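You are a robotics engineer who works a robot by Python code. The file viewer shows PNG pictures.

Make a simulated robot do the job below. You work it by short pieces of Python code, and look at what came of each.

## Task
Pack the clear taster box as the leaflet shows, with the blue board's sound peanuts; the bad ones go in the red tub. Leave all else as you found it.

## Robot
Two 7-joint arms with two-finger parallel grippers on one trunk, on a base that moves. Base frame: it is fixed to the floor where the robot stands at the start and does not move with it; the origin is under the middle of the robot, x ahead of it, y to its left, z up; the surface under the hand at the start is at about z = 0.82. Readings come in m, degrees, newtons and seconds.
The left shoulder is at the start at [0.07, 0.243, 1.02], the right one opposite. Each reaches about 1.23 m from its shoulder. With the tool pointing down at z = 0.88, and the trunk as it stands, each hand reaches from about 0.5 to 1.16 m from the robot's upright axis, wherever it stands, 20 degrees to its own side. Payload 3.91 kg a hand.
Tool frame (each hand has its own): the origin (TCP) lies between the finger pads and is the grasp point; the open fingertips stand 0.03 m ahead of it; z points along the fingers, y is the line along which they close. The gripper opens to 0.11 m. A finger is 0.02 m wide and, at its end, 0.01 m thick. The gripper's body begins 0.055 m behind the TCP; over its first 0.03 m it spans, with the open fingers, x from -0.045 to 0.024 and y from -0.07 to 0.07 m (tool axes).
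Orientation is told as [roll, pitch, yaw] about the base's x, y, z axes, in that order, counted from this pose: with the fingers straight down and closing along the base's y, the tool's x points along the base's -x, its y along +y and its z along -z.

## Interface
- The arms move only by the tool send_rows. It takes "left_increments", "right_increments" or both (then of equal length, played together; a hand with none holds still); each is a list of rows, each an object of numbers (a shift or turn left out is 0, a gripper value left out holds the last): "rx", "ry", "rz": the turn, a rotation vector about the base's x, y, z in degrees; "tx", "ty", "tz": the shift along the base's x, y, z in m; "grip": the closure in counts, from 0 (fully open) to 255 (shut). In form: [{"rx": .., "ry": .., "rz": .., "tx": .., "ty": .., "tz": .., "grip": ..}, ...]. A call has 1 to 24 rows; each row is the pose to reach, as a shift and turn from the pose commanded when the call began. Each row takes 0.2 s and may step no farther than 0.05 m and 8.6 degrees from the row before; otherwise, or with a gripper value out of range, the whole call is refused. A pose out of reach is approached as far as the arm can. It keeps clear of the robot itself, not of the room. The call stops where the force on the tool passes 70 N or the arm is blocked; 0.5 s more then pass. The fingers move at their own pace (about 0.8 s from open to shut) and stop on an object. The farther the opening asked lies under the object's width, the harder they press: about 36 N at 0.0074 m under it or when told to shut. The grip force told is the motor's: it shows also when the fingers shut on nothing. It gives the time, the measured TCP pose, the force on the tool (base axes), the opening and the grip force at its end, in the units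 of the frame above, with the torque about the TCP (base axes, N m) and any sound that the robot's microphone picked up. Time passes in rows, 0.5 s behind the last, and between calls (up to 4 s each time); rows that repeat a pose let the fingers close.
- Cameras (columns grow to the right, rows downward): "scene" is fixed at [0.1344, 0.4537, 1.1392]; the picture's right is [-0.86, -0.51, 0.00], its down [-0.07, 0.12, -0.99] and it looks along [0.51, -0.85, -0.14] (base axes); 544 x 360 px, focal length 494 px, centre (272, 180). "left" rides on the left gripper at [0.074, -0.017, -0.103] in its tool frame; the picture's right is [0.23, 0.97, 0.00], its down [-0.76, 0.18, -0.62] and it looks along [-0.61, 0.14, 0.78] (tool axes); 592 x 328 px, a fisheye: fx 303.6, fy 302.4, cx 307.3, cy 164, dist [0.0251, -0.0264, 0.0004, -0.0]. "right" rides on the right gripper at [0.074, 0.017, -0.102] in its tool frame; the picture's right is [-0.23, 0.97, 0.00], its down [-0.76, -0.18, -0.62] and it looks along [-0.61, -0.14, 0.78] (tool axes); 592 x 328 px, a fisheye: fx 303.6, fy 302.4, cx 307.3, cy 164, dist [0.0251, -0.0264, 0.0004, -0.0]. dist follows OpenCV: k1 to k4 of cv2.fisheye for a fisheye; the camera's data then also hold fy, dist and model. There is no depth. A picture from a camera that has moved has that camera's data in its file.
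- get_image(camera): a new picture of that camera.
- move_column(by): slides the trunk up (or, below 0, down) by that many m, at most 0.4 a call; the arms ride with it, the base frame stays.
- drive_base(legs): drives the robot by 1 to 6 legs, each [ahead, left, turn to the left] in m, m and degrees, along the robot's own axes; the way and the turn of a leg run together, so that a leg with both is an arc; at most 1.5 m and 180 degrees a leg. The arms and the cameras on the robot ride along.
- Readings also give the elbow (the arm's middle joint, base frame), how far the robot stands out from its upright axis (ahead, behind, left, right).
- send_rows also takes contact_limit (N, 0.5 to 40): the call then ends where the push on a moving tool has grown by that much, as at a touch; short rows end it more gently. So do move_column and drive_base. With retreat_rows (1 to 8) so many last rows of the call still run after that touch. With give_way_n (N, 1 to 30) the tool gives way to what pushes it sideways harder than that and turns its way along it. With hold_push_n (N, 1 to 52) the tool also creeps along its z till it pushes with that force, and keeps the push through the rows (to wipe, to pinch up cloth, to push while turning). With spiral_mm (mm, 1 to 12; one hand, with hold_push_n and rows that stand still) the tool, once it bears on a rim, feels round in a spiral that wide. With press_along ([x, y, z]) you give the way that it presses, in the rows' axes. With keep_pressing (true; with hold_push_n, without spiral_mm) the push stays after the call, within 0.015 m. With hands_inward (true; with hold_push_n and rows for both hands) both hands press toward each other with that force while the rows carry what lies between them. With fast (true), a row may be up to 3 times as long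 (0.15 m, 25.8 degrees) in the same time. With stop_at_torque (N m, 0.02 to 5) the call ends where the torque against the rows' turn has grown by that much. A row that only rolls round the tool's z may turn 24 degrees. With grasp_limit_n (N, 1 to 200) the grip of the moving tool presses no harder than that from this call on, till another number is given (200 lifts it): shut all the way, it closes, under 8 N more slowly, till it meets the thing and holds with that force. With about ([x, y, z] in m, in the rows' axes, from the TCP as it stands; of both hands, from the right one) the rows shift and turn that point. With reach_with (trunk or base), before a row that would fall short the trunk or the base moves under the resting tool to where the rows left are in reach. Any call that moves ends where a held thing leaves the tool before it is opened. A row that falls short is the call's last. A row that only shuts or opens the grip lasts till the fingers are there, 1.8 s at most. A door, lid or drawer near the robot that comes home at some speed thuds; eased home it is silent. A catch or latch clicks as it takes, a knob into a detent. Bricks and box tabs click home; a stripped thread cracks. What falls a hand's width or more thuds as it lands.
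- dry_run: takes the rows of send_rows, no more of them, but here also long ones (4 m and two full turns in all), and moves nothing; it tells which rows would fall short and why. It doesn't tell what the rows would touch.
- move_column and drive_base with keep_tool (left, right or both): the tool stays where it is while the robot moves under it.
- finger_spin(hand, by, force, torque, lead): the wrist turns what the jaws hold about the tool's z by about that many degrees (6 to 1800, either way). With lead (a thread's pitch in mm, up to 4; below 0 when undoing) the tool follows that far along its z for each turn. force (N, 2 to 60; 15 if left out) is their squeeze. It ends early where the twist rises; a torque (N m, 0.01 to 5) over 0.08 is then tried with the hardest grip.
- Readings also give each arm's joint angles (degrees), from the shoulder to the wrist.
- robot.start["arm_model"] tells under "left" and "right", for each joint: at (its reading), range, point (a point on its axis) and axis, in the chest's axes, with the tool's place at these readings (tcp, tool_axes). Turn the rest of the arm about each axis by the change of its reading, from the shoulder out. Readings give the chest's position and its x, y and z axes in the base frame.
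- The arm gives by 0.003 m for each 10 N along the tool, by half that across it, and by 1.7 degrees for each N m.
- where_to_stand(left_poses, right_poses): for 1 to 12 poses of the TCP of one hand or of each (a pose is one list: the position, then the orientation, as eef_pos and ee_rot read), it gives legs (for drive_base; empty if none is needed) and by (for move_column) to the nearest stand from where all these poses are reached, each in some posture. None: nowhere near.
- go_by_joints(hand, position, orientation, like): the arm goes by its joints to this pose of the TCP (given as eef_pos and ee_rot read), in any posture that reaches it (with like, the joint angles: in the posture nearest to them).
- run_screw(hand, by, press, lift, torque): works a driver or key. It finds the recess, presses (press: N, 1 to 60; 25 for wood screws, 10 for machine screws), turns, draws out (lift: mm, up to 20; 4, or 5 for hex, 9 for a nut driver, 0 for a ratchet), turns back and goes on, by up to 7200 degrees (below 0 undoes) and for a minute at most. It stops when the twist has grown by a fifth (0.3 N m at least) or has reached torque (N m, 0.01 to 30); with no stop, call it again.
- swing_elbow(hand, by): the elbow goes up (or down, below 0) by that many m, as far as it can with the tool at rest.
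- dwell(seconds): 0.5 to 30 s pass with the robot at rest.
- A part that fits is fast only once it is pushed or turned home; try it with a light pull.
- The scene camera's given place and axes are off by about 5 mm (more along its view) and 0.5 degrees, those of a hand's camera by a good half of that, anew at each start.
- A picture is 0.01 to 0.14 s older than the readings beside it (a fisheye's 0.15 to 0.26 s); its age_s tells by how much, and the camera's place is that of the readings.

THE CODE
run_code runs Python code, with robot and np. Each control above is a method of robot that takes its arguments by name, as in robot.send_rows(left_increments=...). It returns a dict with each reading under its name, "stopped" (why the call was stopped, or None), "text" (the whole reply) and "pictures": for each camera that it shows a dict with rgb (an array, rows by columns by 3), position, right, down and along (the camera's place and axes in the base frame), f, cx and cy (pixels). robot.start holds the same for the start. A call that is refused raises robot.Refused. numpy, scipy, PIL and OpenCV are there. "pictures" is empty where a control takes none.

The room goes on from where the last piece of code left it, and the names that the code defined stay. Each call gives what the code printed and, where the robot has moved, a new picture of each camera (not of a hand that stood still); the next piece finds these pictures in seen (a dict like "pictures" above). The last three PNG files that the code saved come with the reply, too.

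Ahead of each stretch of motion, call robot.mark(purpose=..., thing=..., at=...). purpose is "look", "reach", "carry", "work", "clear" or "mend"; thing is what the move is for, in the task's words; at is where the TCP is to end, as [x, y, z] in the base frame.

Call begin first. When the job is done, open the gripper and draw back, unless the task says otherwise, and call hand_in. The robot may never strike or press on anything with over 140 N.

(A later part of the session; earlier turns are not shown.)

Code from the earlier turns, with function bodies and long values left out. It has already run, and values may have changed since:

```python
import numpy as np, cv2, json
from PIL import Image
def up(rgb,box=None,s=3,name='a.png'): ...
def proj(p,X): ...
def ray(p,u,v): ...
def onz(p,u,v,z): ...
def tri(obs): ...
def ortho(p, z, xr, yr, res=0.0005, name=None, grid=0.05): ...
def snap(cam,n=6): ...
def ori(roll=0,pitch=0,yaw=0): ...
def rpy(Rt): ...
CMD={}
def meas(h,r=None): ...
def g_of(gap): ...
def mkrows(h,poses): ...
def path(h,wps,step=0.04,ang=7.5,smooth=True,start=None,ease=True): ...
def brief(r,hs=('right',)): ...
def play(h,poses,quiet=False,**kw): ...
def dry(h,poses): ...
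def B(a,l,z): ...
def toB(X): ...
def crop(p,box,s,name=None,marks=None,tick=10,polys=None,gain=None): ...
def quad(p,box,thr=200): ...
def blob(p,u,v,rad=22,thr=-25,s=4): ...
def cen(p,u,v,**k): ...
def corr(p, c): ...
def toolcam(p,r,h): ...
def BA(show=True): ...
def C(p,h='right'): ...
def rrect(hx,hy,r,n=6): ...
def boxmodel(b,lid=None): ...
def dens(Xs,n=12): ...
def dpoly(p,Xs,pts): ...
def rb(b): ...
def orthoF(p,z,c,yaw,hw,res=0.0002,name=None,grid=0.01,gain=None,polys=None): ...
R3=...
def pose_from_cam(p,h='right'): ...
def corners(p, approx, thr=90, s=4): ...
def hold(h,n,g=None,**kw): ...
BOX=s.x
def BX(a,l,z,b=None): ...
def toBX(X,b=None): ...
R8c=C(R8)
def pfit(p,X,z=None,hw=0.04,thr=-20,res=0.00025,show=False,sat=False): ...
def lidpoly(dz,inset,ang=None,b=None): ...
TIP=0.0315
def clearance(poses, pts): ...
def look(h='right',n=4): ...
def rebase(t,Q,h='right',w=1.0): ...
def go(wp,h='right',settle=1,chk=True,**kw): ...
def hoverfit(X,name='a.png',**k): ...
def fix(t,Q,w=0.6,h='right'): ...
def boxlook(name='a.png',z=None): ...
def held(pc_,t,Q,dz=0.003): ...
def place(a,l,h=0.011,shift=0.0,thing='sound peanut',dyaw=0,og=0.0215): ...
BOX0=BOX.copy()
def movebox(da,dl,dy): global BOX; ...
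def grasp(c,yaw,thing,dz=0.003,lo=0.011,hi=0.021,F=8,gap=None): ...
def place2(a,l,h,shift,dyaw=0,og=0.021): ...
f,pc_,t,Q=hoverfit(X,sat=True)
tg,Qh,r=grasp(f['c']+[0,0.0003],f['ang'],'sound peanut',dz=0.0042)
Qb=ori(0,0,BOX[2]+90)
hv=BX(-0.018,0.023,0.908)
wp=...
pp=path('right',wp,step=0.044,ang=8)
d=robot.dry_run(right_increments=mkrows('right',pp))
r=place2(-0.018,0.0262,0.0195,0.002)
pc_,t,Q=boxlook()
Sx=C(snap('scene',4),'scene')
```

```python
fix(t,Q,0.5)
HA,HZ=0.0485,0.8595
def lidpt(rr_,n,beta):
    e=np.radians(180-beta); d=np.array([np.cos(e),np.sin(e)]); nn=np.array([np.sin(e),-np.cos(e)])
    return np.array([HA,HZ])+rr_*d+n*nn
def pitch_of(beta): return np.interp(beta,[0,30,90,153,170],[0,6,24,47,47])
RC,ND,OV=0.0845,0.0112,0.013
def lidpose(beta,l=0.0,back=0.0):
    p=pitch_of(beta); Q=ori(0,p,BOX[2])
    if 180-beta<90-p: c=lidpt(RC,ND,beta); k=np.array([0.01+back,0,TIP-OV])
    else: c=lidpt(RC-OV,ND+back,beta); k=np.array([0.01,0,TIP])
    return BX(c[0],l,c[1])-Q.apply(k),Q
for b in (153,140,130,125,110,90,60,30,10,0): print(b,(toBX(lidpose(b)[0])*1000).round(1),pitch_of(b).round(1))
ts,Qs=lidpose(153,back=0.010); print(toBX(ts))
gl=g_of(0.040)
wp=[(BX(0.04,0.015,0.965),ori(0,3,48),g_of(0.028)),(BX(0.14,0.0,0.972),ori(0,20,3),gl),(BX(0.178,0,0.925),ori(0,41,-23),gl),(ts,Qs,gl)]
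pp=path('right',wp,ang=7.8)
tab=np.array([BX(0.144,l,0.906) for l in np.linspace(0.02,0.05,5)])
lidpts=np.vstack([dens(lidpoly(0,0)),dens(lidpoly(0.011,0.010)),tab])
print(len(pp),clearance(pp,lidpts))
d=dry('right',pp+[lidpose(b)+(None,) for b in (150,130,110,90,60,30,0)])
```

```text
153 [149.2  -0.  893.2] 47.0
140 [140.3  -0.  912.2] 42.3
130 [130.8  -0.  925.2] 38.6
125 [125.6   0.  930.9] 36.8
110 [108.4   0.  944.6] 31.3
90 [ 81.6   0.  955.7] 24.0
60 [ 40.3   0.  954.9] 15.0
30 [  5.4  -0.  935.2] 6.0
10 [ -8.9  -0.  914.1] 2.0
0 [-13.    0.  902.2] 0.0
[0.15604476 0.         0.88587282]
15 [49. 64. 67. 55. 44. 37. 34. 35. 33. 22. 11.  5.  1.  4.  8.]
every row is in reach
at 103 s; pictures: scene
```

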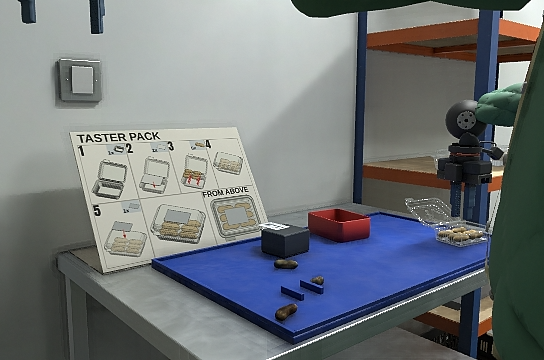

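```python
LL=-0.004; gl=g_of(0.026)
ts,Qs=lidpose(153,l=LL,back=0.008)
wp=[(BX(0.04,0.015,0.965),ori(0,3,48),gl),(BX(0.15,LL,0.972),ori(0,20,3),gl),(BX(0.188,LL,0.915),ori(0,41,-23),gl),(ts,Qs,gl)]
pp=path('right',wp,ang=7.8); cl=clearance(pp,lidpts); print(len(pp),cl)
assert cl.min()>=5
robot.mark(purpose="reach", thing="lid of the taster box", at=ts.tolist())
r=play('right',pp+[pp[-1]])
p_,pc_,(t,Q)=look(); print('err',((t-CMD['right'][0])*1000).round(1),rpy(Q).round(1))
crop(pc_,(150,0,520,220),4,'a.png',tick=20,polys=[lidpoly(0,0),lidpoly(0.011,0.010)])
Sx=C(snap('scene',4),'scene'); crop(Sx,(370,160,500,260),10,'b.png',polys=list(boxmodel(BOX)))
```

```text
15 [50. 64. 68. 55. 43. 36. 34. 36. 30. 19. 12.  9. 11.  8.  6.]
t 107.1 stopped None
right [0.4563, -0.8091, 0.8855] [0.1, 47.0, -28.4] F [-0.7, 0.7, 0.0] gap 0.0259 gf 0.1 J [69.1, 88.5, -92.1, 82.5, 109.3, -110.5, 21.5] elb [0.1177, -0.7821, 1.2202]
  > right joints allow a turn about the tool's z of: [150.0, -190.0]
  err mm [-3.9  2.6 -1.8]
err [-4.3  2.4  0.9] [ -0.2  47.  -28.6]
at 107 s; pictures: scene, right, a.png, b.png
```

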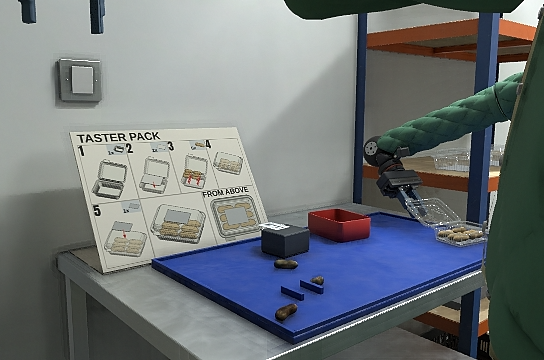

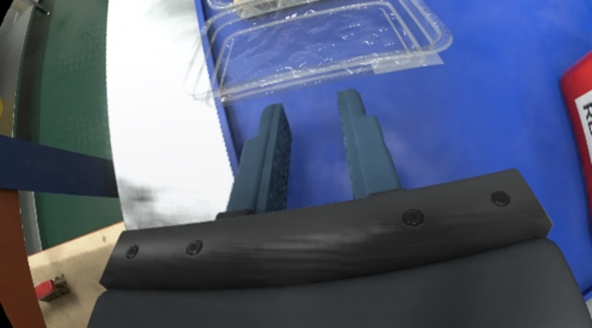

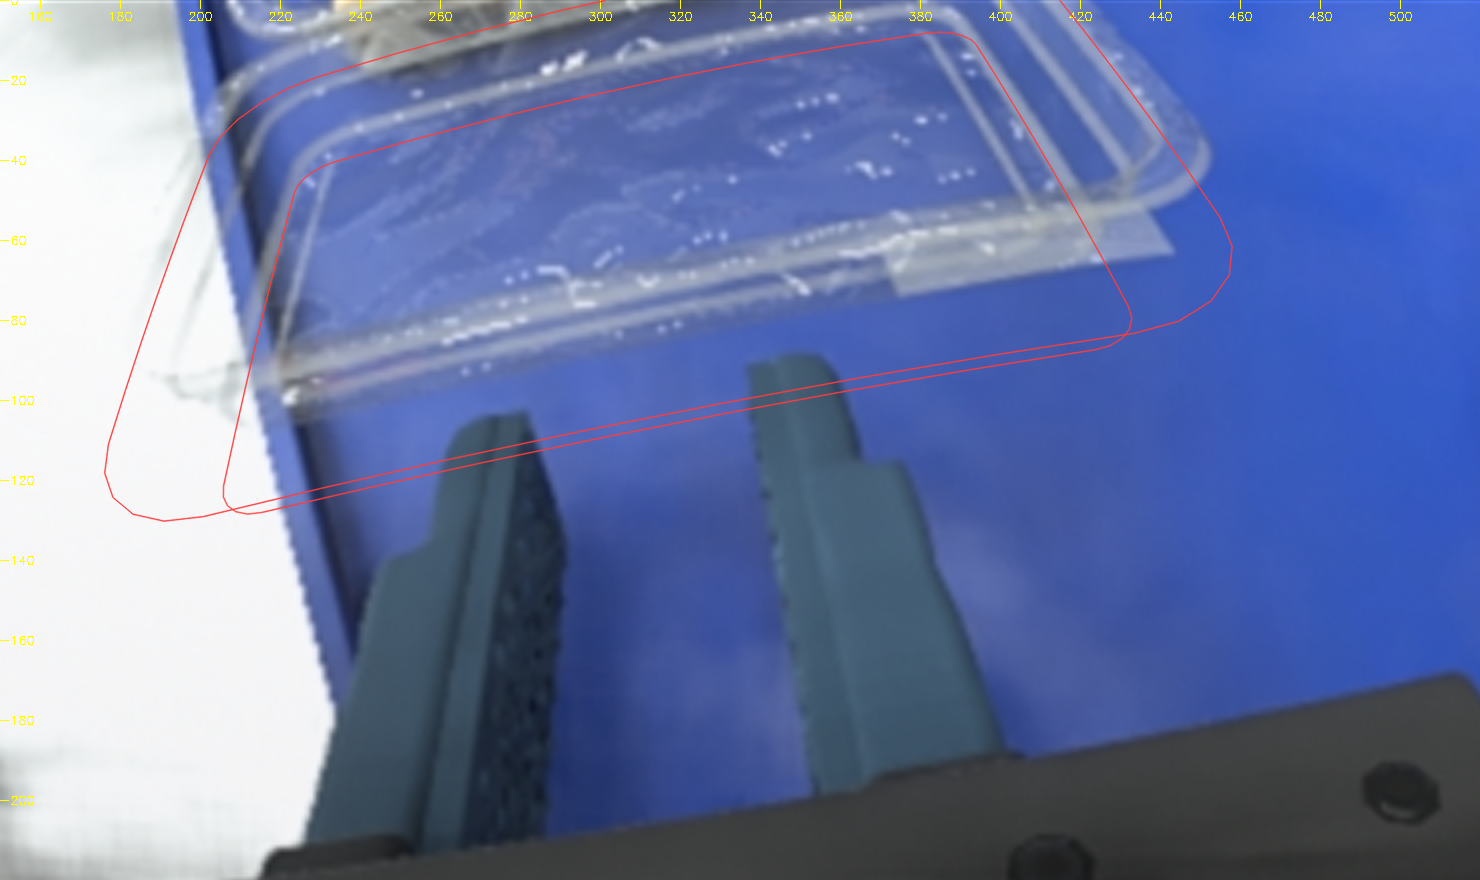

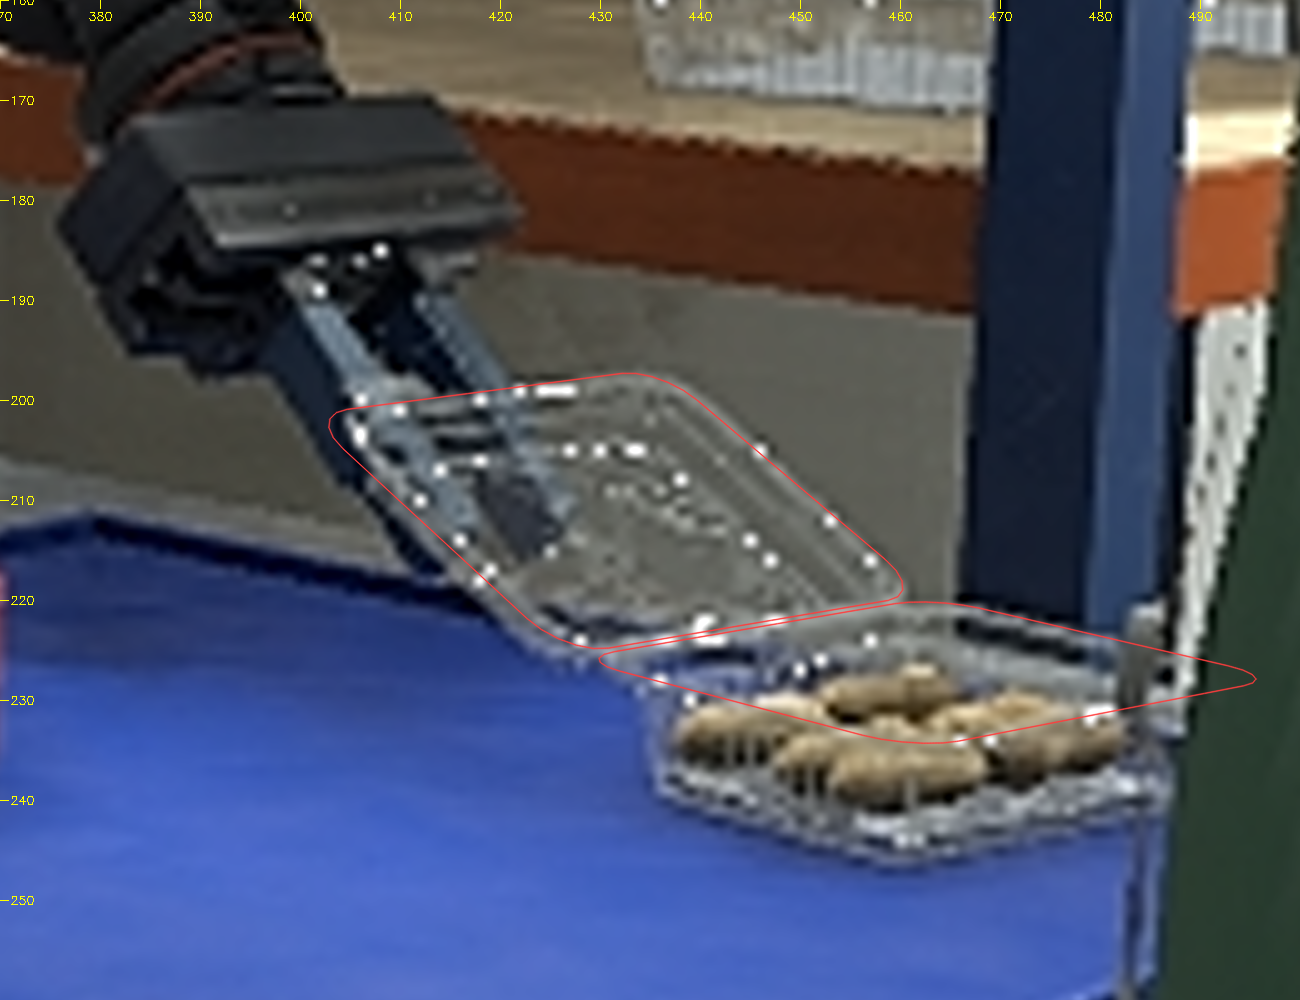

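```python
RC=0.081
robot.mark(purpose="work", thing="lid of the taster box", at=lidpose(0,LL)[0].tolist())
rows=[lidpose(153,LL,back=0.001)+(None,)]+[lidpose(b,LL)+(None,) for b in (148,141,133,124,115,106,97,90)]
r=play('right',rows)
p_,pc_,(t,Q)=look(); print('err',((t-CMD['right'][0])*1000).round(1),rpy(Q).round(1))
crop(pc_,(130,0,520,220),3.8,'a.png',tick=20,polys=[lidpoly(0,0,90),boxmodel(BOX)[0]])
Sx=C(snap('scene',4),'scene'); crop(Sx,(390,150,510,260),10,'b.png',polys=list(boxmodel(BOX,90)))
```

```text
t 109.4 stopped None
right [0.3943, -0.7774, 0.9516] [0.2, 23.9, -28.3] F [-0.2, 0.1, 0.4] gap 0.0259 gf 0.0 J [77.4, 104.7, -92.2, 105.1, 100.5, -96.0, 27.8] elb [-0.0303, -0.7761, 1.2609]
  > right joints allow a turn about the tool's z of: [140.0, -200.0]
  err mm [-1.8 -0.6 -0.6]
err [-4.4 -0.8 -0.1] [ -0.   23.9 -28.6]
at 109 s; pictures: scene, right, a.png, b.png
```

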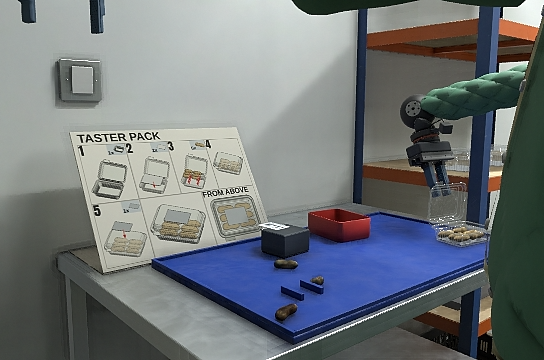

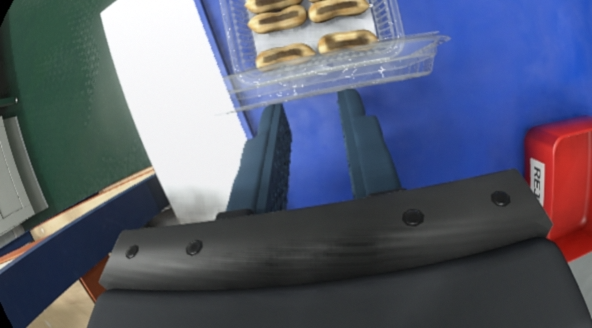

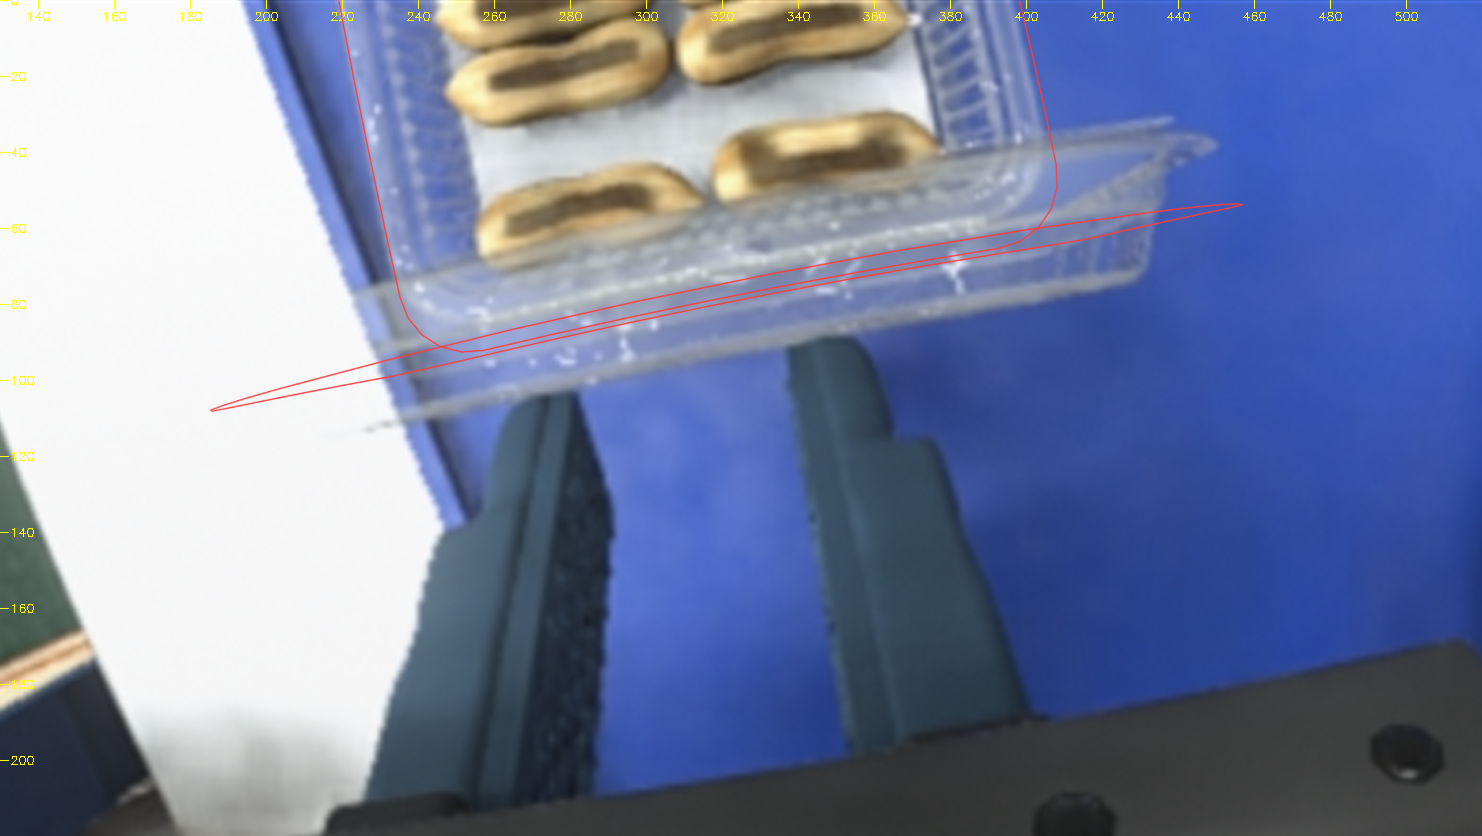

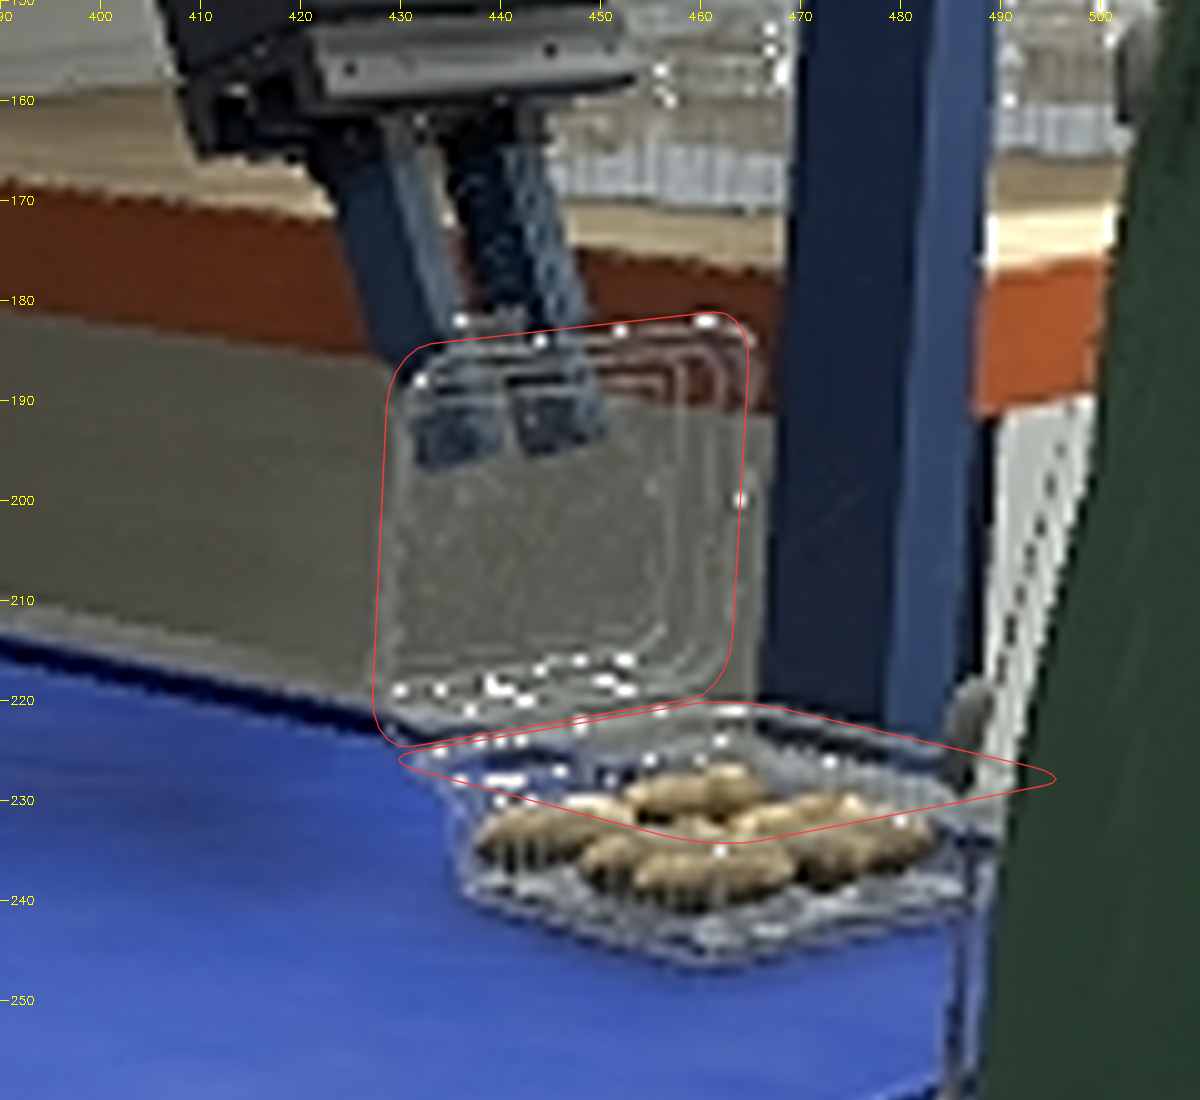

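```python
movebox(-0.002,0,0)
OV=0.011
rows=[lidpose(b,LL)+(None,) for b in (84,75,65,55,45,35,26,18,12,8,8)]
r=play('right',rows)
p_,pc_,(t,Q)=look(); print('err',((t-CMD['right'][0])*1000).round(1),rpy(Q).round(1),toBX(t))
crop(pc_,(130,0,520,220),3.8,'a.png',tick=20,polys=[lidpoly(0,0,8),boxmodel(BOX)[0]])
Sx=C(snap('scene',4),'scene'); crop(Sx,(410,180,510,260),12,'b.png',polys=list(boxmodel(BOX,8)))
```

```text
t 112.0 stopped None
right [0.3127, -0.7315, 0.9117] [-0.1, 1.6, -28.1] F [-0.7, 0.0, 0.1] gap 0.0259 gf 0.1 J [78.7, 119.2, -100.4, 123.4, 83.9, -71.2, 32.8] elb [-0.1592, -0.7297, 1.2795]
  > right joints allow a turn about the tool's z of: [140.0, -200.0]
  > heard: click
  err mm [-2.6  1.2  0.2]
err [-2.9  1.2 -0.1] [  0.    1.6 -28.4] [-0.01153156 -0.00430723  0.91143504]
at 112 s; pictures: scene, right, a.png, b.png
```

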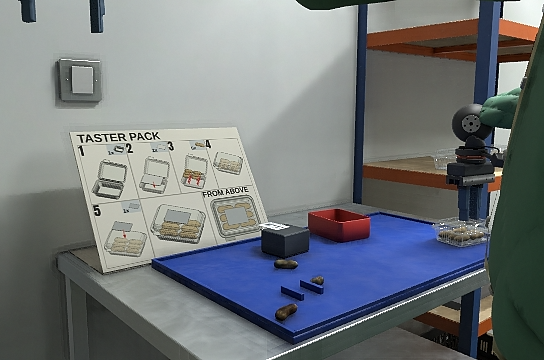

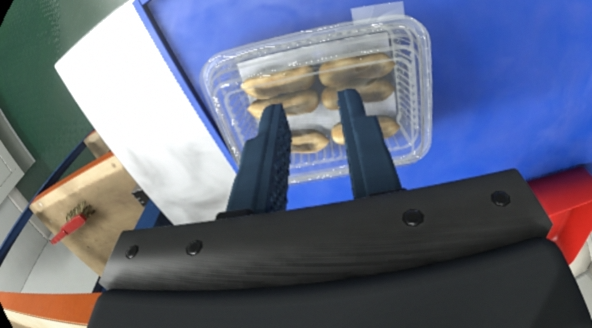

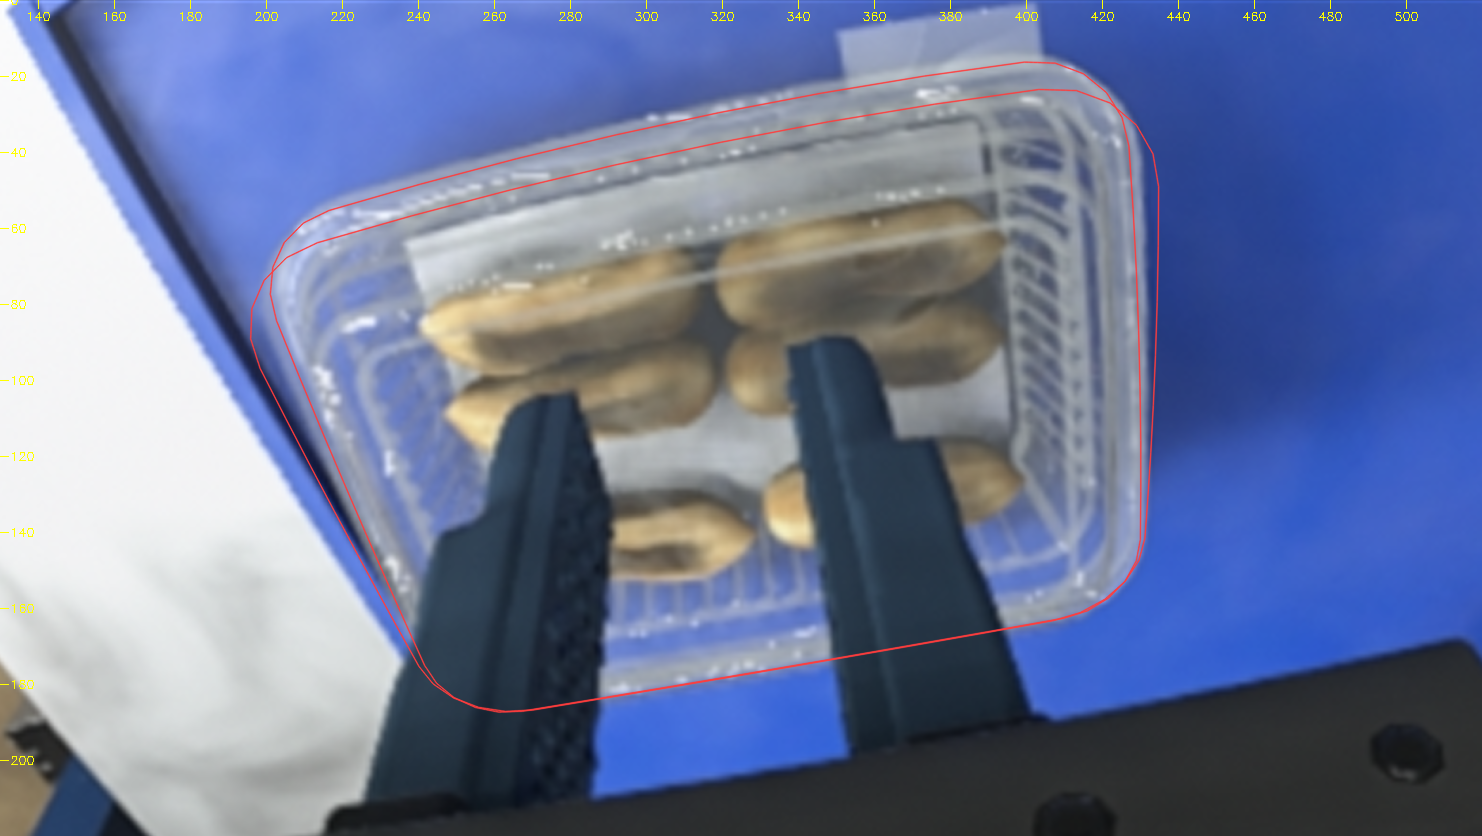

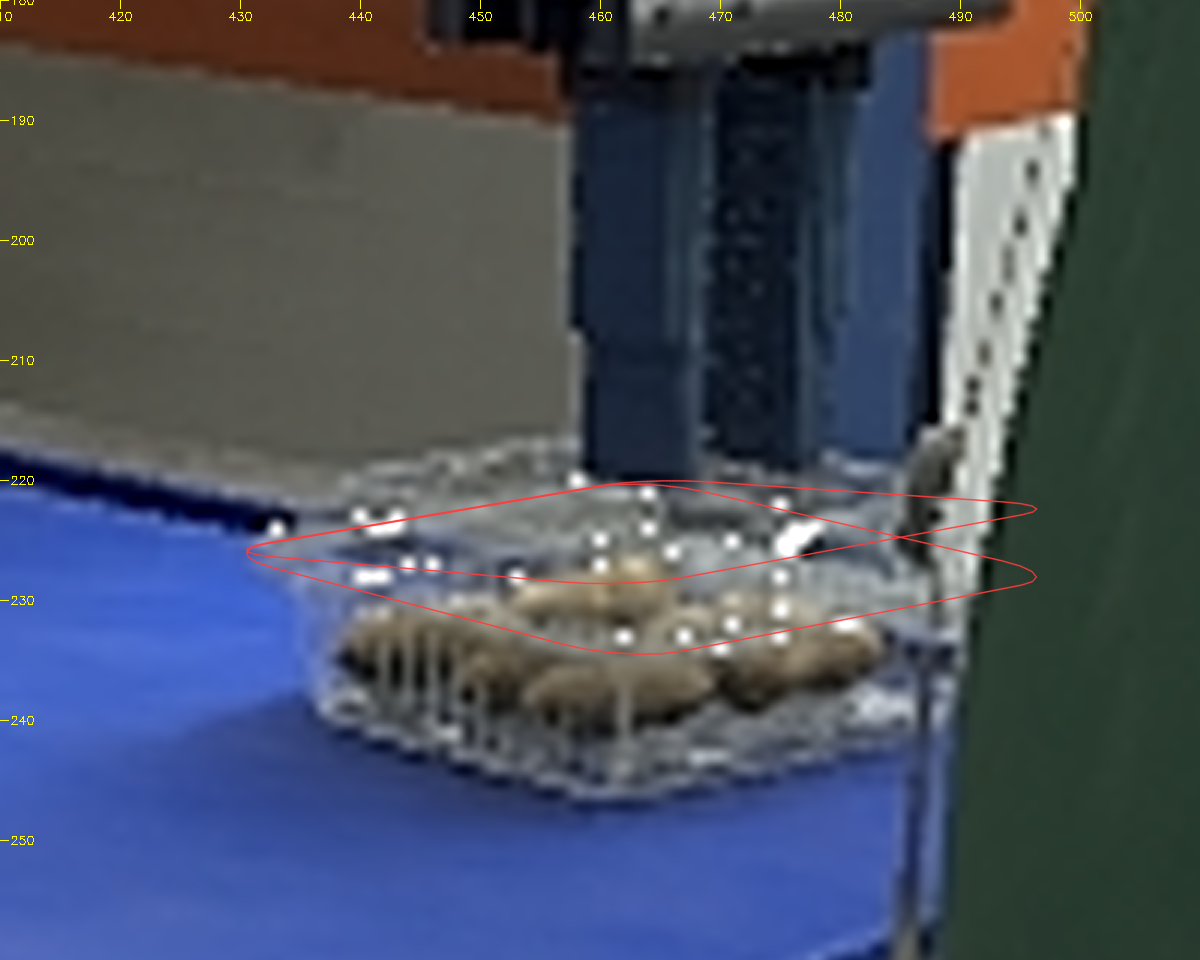

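```python
fix(t,Q,0.8)
Ql=ori(0,0,BOX[2])
robot.mark(purpose="work", thing="lid of the taster box", at=BX(-0.022,0,0.901).tolist())
rows=[(BX(-0.017,-0.002,0.9105),Ql,None),(BX(-0.022,0,0.909),Ql,None)]+[(BX(-0.022,0,z),Ql,None) for z in np.arange(0.9075,0.896,-0.0015)]
r=play('right',rows,contact_limit=4)
p_,pc_,(t,Q)=look(); print(toBX(t))
Sx=C(snap('scene',4),'scene'); crop(Sx,(410,180,510,260),12,'b.png',polys=[boxmodel(BOX,0)[0]])
```

```text
t 113.5 stopped stopped in row 5 (right hand): the force on the tool changed by as much as was asked; the commanded pose now lies on the row's line, as far along as the tool got
right [0.3053, -0.7239, 0.9105] [0.0, 0.2, -28.7] F [-0.1, -0.6, 0.2] gap 0.0259 gf 0.1 J [78.4, 120.4, -100.7, 125.1, 82.5, -69.6, 34.2] elb [-0.1698, -0.7304, 1.2855]
  > right joints allow a turn about the tool's z of: [140.0, -200.0]
  > stopped in row 5 (right hand): the force on the tool changed by as much as was asked; the commanded pose now lies on the row's line, as far along as the tool got
[-0.02216648 -0.00095886  0.90943002]
at 113 s; pictures: scene, right, b.png
```

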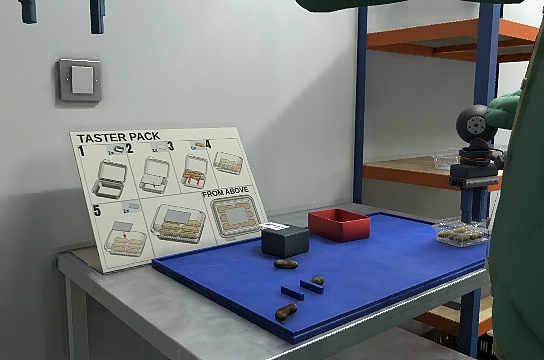

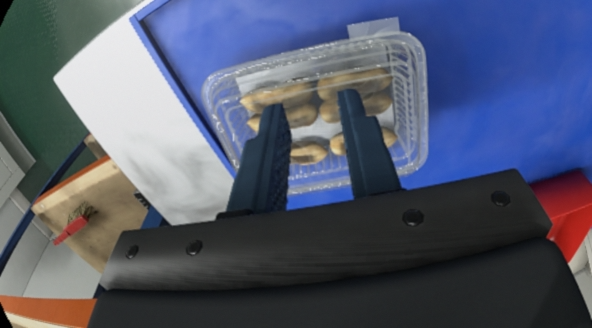

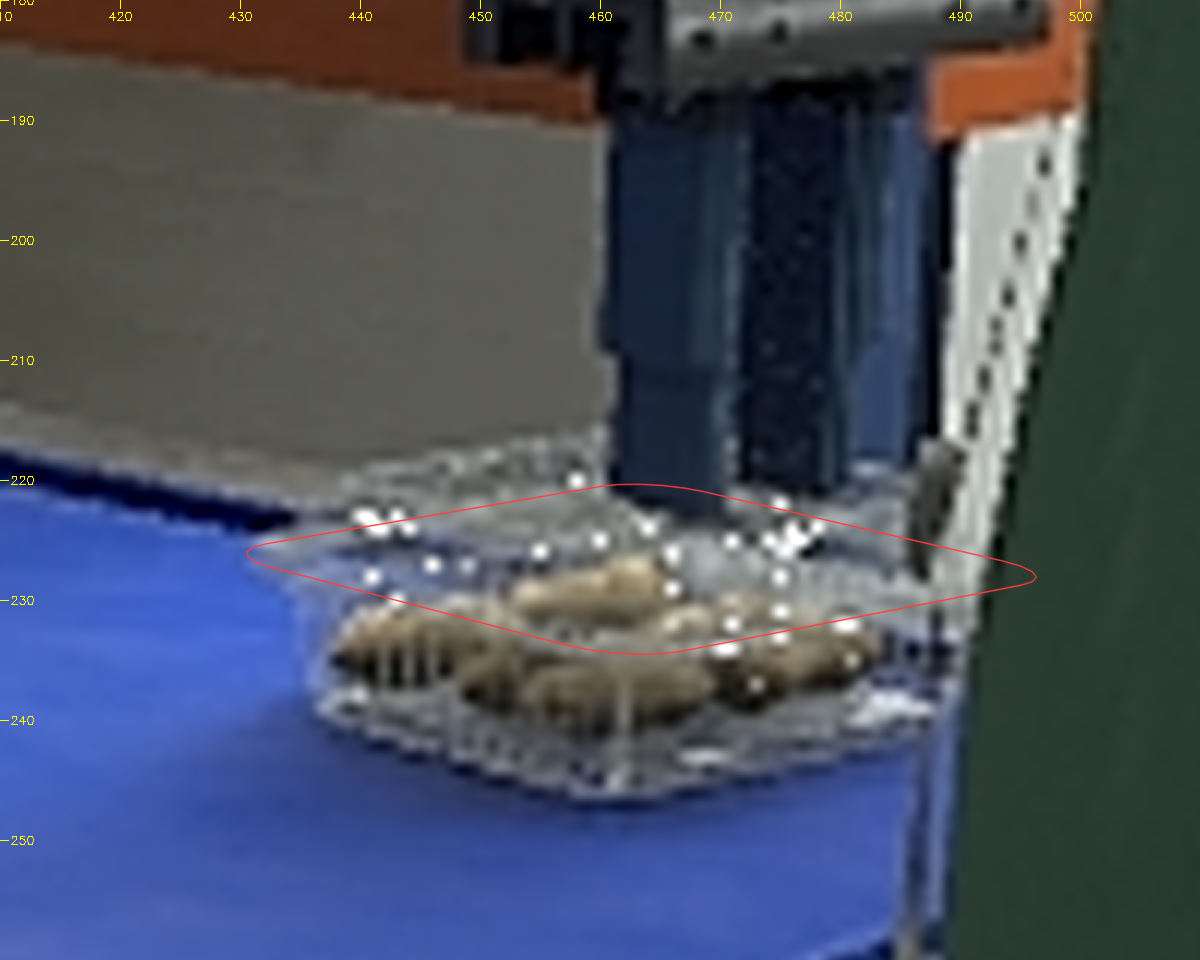

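```python
CMD['right']=(t,Q)
r=hold('right',7,hold_push_n=7)
p_,pc_,(t,Q)=look(); print(toBX(t))
Sx=C(snap('scene',4),'scene'); crop(Sx,(410,180,510,260),12,'b.png')
crop(pc_,(180,0,460,210),5,'a.png',tick=20)
```

```text
t 115.0 stopped None
right [0.3053, -0.7235, 0.9101] [0.0, 0.2, -28.7] F [-1.3, -0.8, 7.4] gap 0.0259 gf 0.1 J [78.3, 120.3, -100.8, 125.0, 82.5, -69.4, 34.2] elb [-0.1698, -0.7304, 1.2855]
  > right joints allow a turn about the tool's z of: [140.0, -200.0]
  err mm [ 0.7 -0.   0.7]
[-2.22777473e-02 -6.13830221e-04  9.09086882e-01]
at 115 s; pictures: scene, b.png, a.png
```

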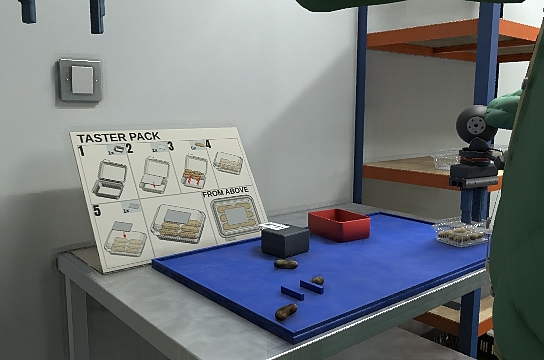

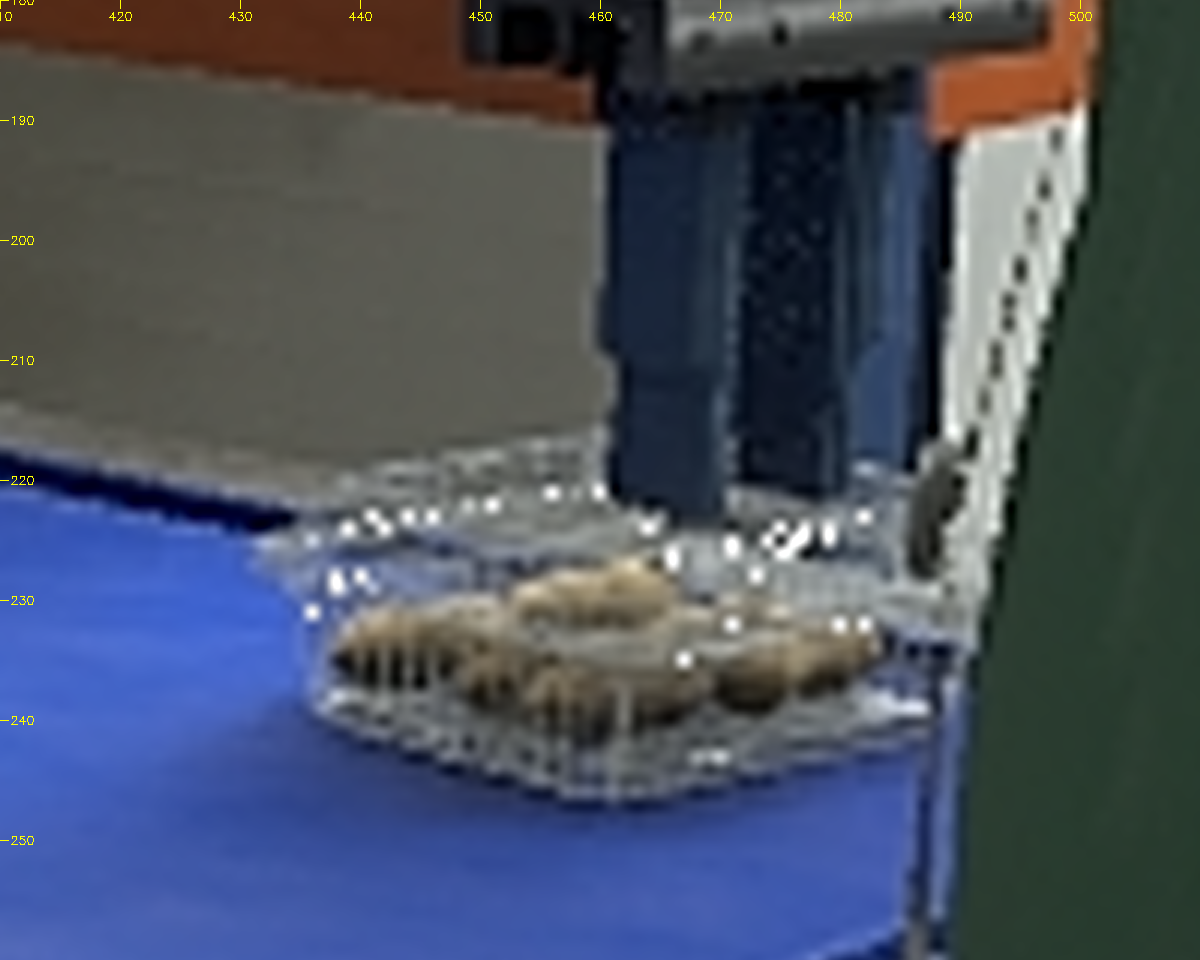

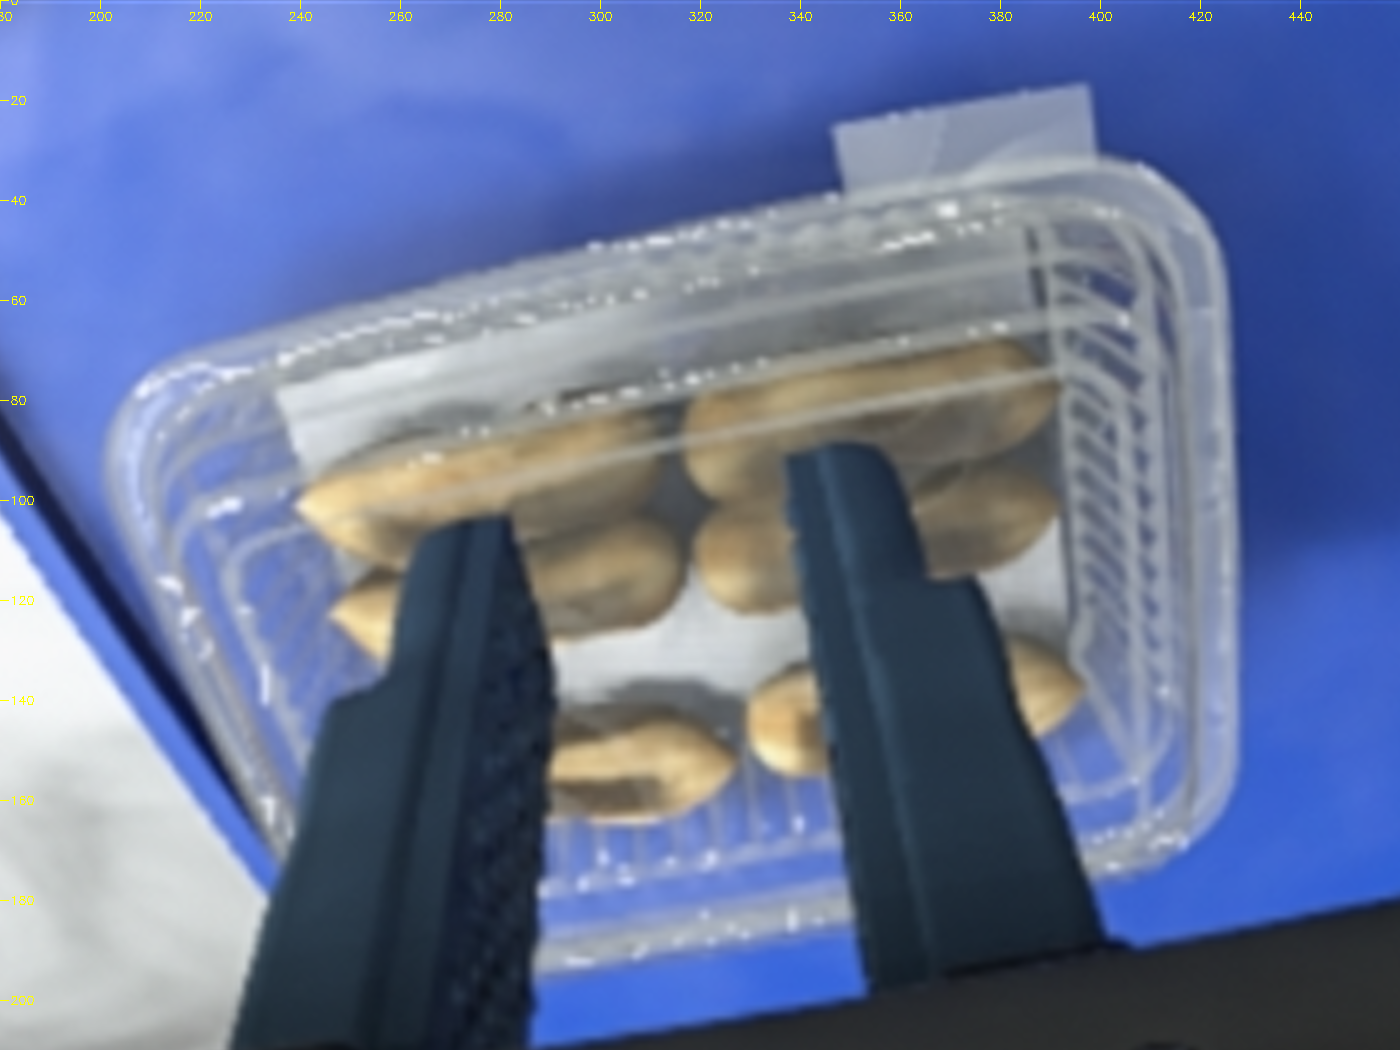

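```python
Rcl=pc_; Scl=C(snap('scene',8),'scene')
a=orthoF(Rcl,0.8605,BOX[:2],BOX[2],0.075,res=0.00018,gain=1.3); b=orthoF(Rcl,0.877,BOX[:2],BOX[2],0.075,res=0.00018,gain=1.3)
Image.fromarray(np.hstack([a,b])).save('a.png')
a=crop(Scl,(425,208,500,252),20,polys=[lidpoly(0.017,0.012,0),lidpoly(0,0,0)]); b=crop(Scl,(425,208,500,252),20)
Image.fromarray(np.vstack([a,b])).save('b.png')
a=crop(R8c,(55,5,265,235),3.6,polys=[lidpoly(0.017,0.012,152,BOX0)]); b=crop(C(R3),(490,0,592,175),828/175,gain=0.7,polys=[lidpoly(0.017,0.012,152,BOX0)])
Image.fromarray(np.hstack([a[:827],b[:827]])).save('c.png')
```

```text
at 115 s; pictures: a.png, b.png, c.png
```

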